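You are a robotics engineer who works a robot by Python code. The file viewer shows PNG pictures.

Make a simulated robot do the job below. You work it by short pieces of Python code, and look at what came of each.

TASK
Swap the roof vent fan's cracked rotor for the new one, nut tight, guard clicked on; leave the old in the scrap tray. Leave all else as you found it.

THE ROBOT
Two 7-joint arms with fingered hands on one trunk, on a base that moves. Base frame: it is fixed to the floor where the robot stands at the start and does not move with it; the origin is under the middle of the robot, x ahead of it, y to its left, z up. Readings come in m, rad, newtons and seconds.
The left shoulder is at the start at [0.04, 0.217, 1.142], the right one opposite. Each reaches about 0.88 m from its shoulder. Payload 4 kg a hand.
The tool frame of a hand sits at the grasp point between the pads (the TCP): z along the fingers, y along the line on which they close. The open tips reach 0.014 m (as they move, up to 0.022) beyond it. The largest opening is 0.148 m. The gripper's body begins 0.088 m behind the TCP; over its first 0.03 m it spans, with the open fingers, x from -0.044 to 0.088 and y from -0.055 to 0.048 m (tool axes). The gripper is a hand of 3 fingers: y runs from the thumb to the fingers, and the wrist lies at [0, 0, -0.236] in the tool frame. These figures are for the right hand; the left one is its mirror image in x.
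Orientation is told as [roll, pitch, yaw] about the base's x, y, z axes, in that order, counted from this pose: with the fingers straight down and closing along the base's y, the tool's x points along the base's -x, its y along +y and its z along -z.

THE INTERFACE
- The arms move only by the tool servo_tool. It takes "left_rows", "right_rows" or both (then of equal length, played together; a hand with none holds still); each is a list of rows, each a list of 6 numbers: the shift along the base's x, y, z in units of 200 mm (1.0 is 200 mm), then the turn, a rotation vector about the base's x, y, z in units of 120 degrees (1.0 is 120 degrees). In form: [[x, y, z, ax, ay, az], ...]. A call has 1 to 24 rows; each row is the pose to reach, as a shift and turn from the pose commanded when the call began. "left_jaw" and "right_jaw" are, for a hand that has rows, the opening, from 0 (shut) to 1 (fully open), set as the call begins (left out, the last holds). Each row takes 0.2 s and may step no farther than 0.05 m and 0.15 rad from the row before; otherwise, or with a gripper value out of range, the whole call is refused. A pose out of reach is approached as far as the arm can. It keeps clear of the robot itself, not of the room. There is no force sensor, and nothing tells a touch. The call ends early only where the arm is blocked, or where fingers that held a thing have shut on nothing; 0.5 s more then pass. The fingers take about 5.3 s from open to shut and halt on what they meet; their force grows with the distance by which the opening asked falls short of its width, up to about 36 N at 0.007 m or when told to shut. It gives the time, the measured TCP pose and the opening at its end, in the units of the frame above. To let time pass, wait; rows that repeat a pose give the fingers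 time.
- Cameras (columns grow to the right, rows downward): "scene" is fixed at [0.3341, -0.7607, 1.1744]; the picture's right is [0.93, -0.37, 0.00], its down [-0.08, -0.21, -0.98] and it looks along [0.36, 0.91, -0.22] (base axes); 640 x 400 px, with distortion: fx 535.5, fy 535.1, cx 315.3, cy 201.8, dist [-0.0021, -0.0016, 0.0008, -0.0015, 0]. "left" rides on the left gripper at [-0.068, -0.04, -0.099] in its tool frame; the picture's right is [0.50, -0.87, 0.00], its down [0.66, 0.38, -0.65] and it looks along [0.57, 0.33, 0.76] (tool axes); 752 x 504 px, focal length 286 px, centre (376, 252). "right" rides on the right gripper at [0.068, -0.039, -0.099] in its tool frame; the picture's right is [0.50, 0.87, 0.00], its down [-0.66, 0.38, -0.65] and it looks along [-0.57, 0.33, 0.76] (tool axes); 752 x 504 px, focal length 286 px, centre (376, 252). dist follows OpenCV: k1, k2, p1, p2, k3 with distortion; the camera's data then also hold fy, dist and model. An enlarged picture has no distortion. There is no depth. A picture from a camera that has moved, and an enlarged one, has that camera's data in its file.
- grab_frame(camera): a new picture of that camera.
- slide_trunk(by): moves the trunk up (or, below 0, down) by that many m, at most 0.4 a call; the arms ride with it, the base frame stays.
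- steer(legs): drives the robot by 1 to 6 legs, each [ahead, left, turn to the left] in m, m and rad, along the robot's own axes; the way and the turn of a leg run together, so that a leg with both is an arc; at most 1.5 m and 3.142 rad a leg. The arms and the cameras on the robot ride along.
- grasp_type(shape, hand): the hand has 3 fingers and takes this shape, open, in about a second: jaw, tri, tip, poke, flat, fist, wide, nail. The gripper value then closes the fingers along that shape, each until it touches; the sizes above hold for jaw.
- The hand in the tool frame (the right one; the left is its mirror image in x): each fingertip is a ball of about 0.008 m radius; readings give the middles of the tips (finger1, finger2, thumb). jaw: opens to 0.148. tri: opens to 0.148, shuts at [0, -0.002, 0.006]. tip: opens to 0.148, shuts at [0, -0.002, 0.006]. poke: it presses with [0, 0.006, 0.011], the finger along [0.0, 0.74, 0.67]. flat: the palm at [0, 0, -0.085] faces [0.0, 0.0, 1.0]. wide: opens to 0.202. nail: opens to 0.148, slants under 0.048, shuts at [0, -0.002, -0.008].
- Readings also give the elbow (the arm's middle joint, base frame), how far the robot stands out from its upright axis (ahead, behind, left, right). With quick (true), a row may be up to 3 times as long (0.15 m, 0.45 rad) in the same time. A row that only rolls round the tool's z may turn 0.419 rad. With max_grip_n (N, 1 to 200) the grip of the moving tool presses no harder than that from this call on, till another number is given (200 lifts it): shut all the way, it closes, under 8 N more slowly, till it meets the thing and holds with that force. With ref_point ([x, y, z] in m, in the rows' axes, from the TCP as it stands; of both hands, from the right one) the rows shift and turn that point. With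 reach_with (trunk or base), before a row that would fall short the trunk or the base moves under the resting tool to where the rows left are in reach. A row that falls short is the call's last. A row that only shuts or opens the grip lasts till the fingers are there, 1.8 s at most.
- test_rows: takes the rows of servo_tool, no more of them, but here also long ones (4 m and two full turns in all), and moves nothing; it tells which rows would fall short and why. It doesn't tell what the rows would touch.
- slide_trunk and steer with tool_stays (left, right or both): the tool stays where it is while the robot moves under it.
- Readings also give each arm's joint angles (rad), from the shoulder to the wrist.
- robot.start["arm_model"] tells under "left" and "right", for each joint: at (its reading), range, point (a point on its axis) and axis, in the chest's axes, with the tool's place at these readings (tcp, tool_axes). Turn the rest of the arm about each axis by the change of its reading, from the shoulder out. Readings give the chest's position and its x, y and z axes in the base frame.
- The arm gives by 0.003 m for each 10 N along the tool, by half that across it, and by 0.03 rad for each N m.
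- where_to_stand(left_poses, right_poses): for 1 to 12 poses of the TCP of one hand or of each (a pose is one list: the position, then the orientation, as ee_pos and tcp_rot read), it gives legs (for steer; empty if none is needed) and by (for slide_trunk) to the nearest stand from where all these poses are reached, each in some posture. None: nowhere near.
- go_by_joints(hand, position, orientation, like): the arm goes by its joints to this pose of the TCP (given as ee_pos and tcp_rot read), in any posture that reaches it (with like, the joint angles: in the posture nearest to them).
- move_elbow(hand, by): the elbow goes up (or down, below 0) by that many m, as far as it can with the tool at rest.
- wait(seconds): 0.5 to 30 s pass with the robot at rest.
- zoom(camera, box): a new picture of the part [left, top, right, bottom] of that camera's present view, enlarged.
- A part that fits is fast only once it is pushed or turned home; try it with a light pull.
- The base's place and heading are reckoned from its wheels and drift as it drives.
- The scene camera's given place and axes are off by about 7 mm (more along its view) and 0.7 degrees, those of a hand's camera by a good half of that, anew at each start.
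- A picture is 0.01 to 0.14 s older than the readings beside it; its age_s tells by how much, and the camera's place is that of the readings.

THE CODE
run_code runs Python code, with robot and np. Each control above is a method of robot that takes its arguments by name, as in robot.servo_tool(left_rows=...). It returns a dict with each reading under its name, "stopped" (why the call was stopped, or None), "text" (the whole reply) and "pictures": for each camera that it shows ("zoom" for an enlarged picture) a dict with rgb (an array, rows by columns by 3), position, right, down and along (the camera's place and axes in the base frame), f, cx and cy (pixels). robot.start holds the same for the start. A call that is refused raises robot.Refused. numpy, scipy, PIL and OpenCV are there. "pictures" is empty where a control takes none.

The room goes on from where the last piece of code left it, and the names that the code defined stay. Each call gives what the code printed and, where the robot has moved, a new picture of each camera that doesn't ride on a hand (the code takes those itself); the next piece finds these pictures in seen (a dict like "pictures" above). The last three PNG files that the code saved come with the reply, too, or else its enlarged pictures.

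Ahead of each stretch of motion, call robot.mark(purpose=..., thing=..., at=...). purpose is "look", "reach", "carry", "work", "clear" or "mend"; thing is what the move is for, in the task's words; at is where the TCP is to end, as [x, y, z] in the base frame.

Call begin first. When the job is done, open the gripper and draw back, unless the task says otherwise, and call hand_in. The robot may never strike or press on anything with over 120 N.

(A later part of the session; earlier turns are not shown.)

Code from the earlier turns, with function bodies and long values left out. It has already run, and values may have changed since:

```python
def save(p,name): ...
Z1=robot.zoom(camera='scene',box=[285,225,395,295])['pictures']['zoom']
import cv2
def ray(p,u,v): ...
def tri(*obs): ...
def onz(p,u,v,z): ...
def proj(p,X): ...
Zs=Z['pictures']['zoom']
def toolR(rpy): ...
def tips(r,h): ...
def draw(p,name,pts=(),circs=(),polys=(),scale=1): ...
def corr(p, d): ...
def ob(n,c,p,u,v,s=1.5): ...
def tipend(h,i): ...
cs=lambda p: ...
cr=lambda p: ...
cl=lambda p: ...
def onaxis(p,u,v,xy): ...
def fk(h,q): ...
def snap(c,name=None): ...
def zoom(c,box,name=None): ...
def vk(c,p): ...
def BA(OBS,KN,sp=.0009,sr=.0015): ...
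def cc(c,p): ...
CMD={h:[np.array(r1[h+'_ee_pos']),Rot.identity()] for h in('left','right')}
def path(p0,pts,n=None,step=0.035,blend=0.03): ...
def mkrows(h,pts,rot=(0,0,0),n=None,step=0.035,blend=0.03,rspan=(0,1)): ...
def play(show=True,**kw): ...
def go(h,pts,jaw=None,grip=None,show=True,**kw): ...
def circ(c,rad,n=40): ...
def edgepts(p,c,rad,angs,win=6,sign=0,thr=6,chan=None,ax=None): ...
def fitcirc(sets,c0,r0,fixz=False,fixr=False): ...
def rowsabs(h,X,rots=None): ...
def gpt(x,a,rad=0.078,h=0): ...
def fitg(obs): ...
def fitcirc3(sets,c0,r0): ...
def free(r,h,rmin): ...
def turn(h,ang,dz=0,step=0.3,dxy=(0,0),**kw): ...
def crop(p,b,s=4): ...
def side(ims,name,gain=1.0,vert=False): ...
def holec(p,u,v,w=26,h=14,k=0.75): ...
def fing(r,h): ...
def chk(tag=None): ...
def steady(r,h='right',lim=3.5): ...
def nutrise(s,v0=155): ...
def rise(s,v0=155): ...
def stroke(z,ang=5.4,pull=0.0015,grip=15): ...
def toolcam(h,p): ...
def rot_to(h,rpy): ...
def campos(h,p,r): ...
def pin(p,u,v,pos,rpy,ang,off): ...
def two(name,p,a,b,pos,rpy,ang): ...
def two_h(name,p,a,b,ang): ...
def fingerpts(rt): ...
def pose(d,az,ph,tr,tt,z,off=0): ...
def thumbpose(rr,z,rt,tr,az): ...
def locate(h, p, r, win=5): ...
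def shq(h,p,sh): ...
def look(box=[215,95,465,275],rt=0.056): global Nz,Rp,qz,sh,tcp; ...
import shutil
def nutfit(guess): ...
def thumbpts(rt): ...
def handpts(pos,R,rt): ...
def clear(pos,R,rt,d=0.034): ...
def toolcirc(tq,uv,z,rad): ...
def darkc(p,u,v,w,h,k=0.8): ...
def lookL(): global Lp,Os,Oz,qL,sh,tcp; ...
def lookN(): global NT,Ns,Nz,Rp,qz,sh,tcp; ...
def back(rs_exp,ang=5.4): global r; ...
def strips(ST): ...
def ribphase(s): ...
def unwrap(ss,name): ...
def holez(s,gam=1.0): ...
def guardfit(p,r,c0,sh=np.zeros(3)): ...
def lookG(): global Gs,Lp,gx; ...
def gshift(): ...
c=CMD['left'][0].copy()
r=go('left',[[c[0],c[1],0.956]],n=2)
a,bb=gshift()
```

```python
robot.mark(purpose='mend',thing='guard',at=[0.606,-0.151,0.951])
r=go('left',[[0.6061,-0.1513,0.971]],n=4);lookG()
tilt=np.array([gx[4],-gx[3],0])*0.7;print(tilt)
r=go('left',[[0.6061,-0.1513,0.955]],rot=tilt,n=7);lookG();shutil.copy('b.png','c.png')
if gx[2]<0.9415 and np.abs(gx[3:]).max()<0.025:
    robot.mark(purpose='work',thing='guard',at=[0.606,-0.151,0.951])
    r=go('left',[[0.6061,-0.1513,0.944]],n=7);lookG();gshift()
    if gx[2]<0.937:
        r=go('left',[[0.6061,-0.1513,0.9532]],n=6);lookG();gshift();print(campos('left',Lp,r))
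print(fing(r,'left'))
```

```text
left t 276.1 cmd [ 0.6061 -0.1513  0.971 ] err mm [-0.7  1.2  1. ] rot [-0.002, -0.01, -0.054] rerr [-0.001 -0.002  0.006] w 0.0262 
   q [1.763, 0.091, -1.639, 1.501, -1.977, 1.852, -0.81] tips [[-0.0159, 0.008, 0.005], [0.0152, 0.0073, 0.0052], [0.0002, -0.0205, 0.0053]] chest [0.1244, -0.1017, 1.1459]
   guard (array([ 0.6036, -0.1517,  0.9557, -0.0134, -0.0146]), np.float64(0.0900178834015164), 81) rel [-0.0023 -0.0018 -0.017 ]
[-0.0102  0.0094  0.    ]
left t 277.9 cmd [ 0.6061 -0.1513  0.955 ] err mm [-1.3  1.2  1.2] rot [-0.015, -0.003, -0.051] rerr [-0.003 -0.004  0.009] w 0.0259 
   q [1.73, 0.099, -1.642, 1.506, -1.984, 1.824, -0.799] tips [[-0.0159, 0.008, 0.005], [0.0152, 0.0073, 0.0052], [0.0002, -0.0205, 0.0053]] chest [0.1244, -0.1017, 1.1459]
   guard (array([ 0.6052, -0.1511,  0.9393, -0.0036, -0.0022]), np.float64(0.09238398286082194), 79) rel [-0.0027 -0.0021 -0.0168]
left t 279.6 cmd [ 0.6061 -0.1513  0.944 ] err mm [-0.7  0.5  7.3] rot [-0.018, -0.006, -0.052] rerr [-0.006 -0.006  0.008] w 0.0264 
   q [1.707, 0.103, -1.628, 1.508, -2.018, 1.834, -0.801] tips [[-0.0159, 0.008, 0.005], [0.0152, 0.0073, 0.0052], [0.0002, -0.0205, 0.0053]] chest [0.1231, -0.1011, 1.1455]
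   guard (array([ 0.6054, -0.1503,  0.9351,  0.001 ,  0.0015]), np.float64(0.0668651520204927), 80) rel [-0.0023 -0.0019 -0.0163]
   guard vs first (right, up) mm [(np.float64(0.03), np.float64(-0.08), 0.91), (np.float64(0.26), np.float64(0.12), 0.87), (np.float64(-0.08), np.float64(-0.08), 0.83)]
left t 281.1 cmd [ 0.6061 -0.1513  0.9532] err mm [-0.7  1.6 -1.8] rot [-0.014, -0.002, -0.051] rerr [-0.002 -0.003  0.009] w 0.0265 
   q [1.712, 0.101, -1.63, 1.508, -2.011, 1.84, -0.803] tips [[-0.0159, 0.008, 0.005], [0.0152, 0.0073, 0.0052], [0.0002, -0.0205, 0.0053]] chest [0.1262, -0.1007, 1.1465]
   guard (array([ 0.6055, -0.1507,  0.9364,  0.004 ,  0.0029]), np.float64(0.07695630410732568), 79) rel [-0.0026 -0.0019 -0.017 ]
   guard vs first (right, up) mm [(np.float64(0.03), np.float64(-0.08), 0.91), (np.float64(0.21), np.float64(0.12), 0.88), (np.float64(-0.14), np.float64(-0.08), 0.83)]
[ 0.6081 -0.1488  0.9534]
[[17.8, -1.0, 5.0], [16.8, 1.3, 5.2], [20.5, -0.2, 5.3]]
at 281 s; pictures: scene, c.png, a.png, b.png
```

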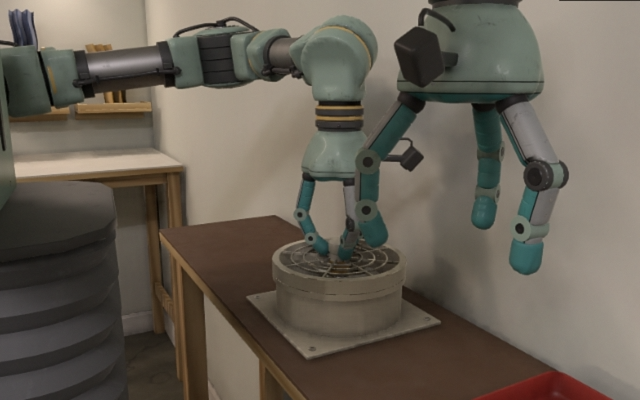

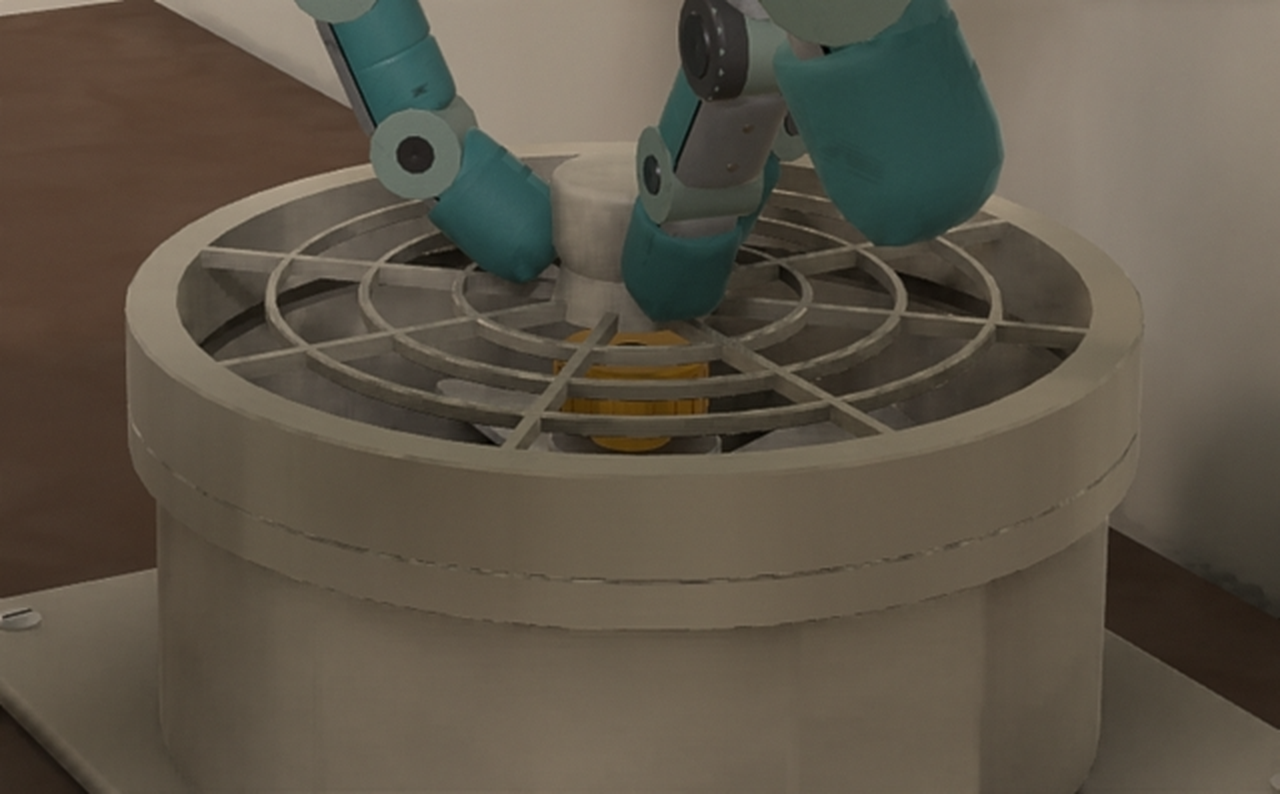

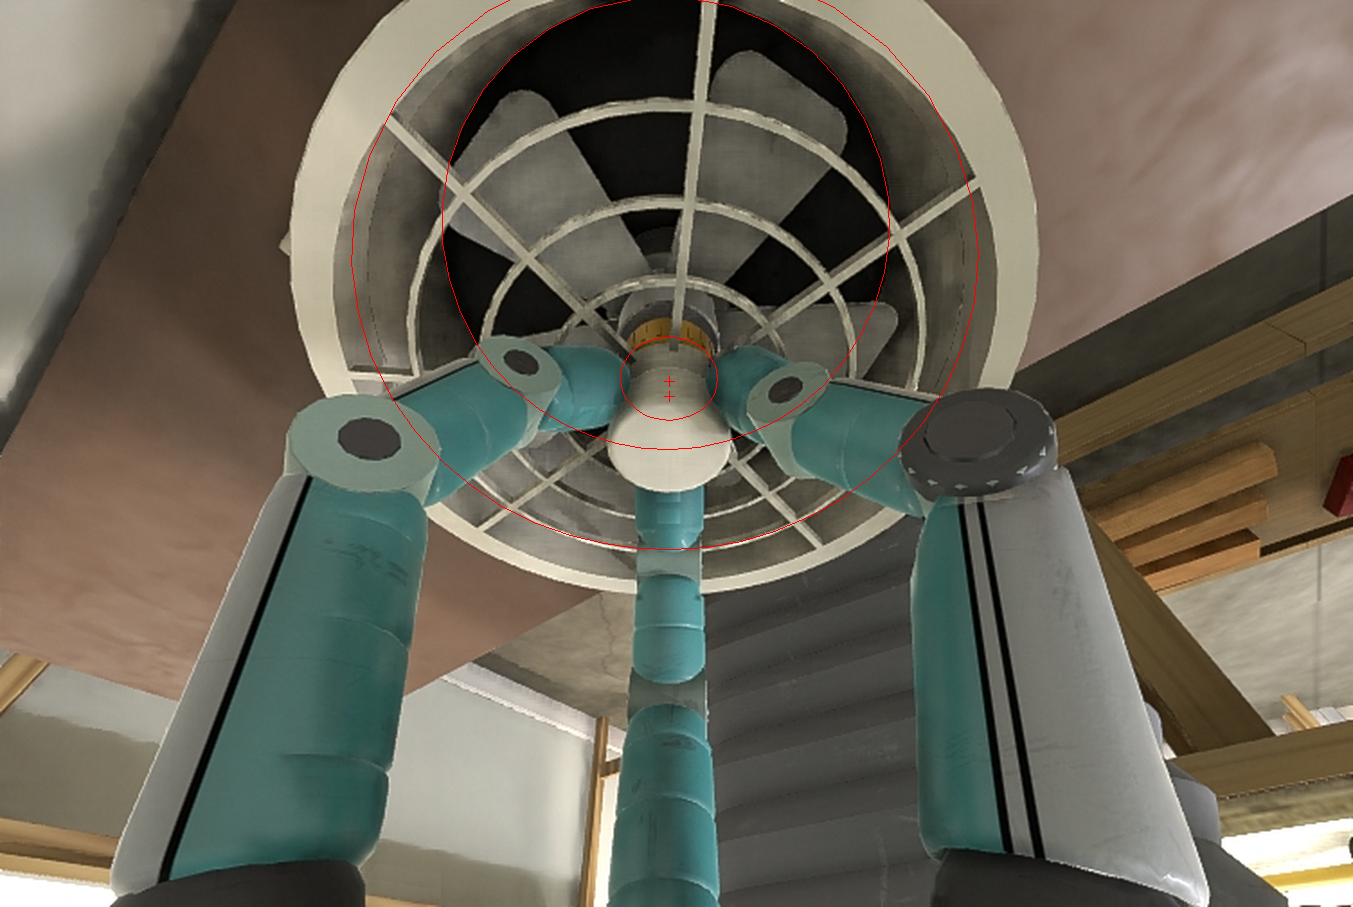

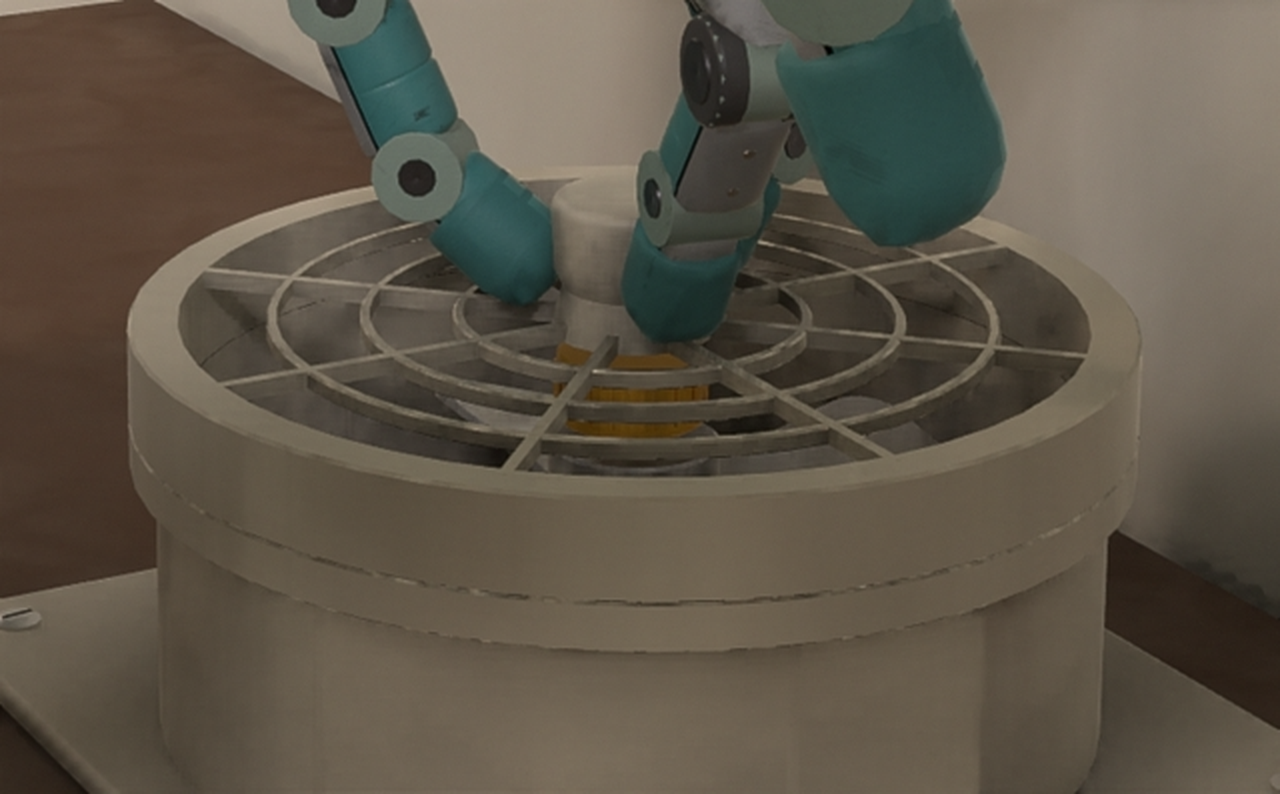

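```python
robot.mark(purpose='clear',thing='guard',at=[0.53,0.03,1.06])
r=play(left_rows=[[0]*6],left_jaw=0.06/0.148);print(fing(r,'left'));gshift()
if np.array(fing(r,'left'))[:,0].min()>0.033:
    r=go('left',[[0.6061,-0.1513,1.02],[0.53,0.03,1.06]],jaw=0.12,n=11,blend=0.03)
a,bb=gshift();side([Z1['rgb'],a['rgb']],'a.png',1.4)
snap('right','b.png');save(bb,'c.png')
```

```text
left t 282.5 cmd [ 0.6061 -0.1513  0.9532] err mm [-1.9  0.9  0.4] rot [-0.016, -0.002, -0.051] rerr [-0.004 -0.002  0.009] w 0.0587 
   q [1.714, 0.101, -1.628, 1.508, -2.011, 1.84, -0.803] tips [[-0.0328, 0.0174, 0.0055], [0.0331, 0.0178, 0.0055], [0.0003, -0.0371, 0.0055]] chest [0.1257, -0.1009, 1.1465]
[[37.1, -1.3, 5.5], [37.6, 1.1, 5.5], [37.1, -0.3, 5.5]]
   guard vs first (right, up) mm [(np.float64(0.03), np.float64(-0.08), 0.89), (np.float64(0.17), np.float64(0.1), 0.87), (np.float64(-0.14), np.float64(-0.14), 0.85)]
left t 285.3 cmd [0.53 0.03 1.06] err mm [-1.4  1.  -0.1] rot [-0.018, -0.003, -0.054] rerr [-0.006 -0.003  0.006] w 0.1203 
   q [1.941, 0.618, -1.539, 2.012, -1.864, 2.014, -0.876] tips [[-0.0593, 0.0346, 0.006], [0.0587, 0.0346, 0.0064], [-0.0005, -0.0678, 0.0057]] chest [0.1234, -0.0995, 1.1468]
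   guard vs first (right, up) mm [(np.float64(0.1), np.float64(-0.03), 0.91), (np.float64(0.15), np.float64(0.12), 0.87), (np.float64(-0.14), np.float64(-0.14), 0.86)]
at 285 s; pictures: scene, a.png, b.png, c.png
```

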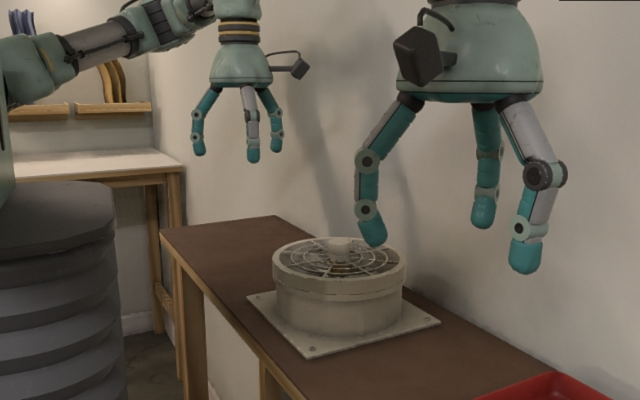

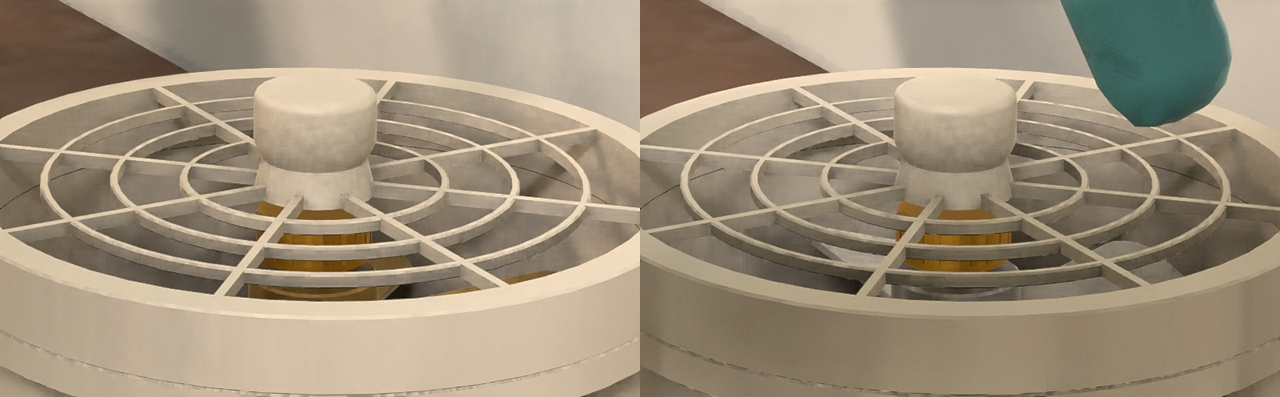

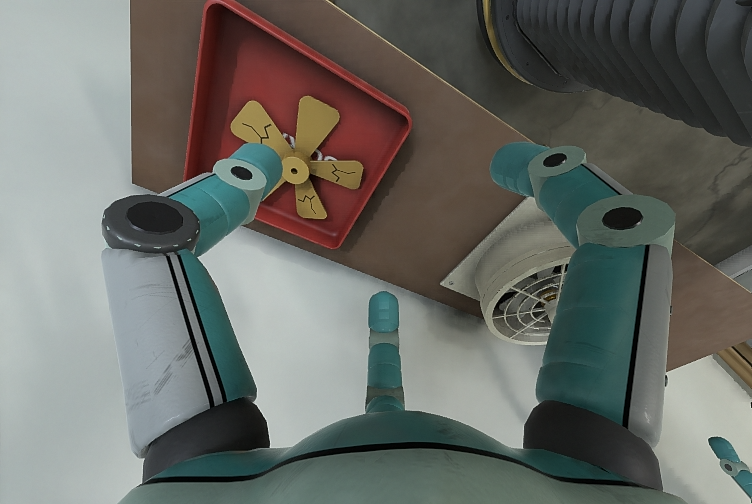

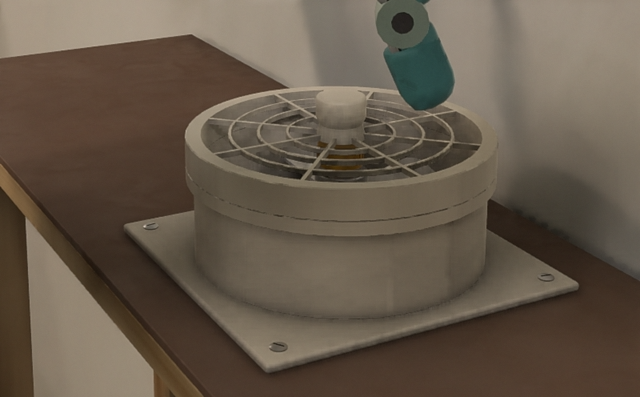

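Request:
hand_in()

```text
Handed in.
```

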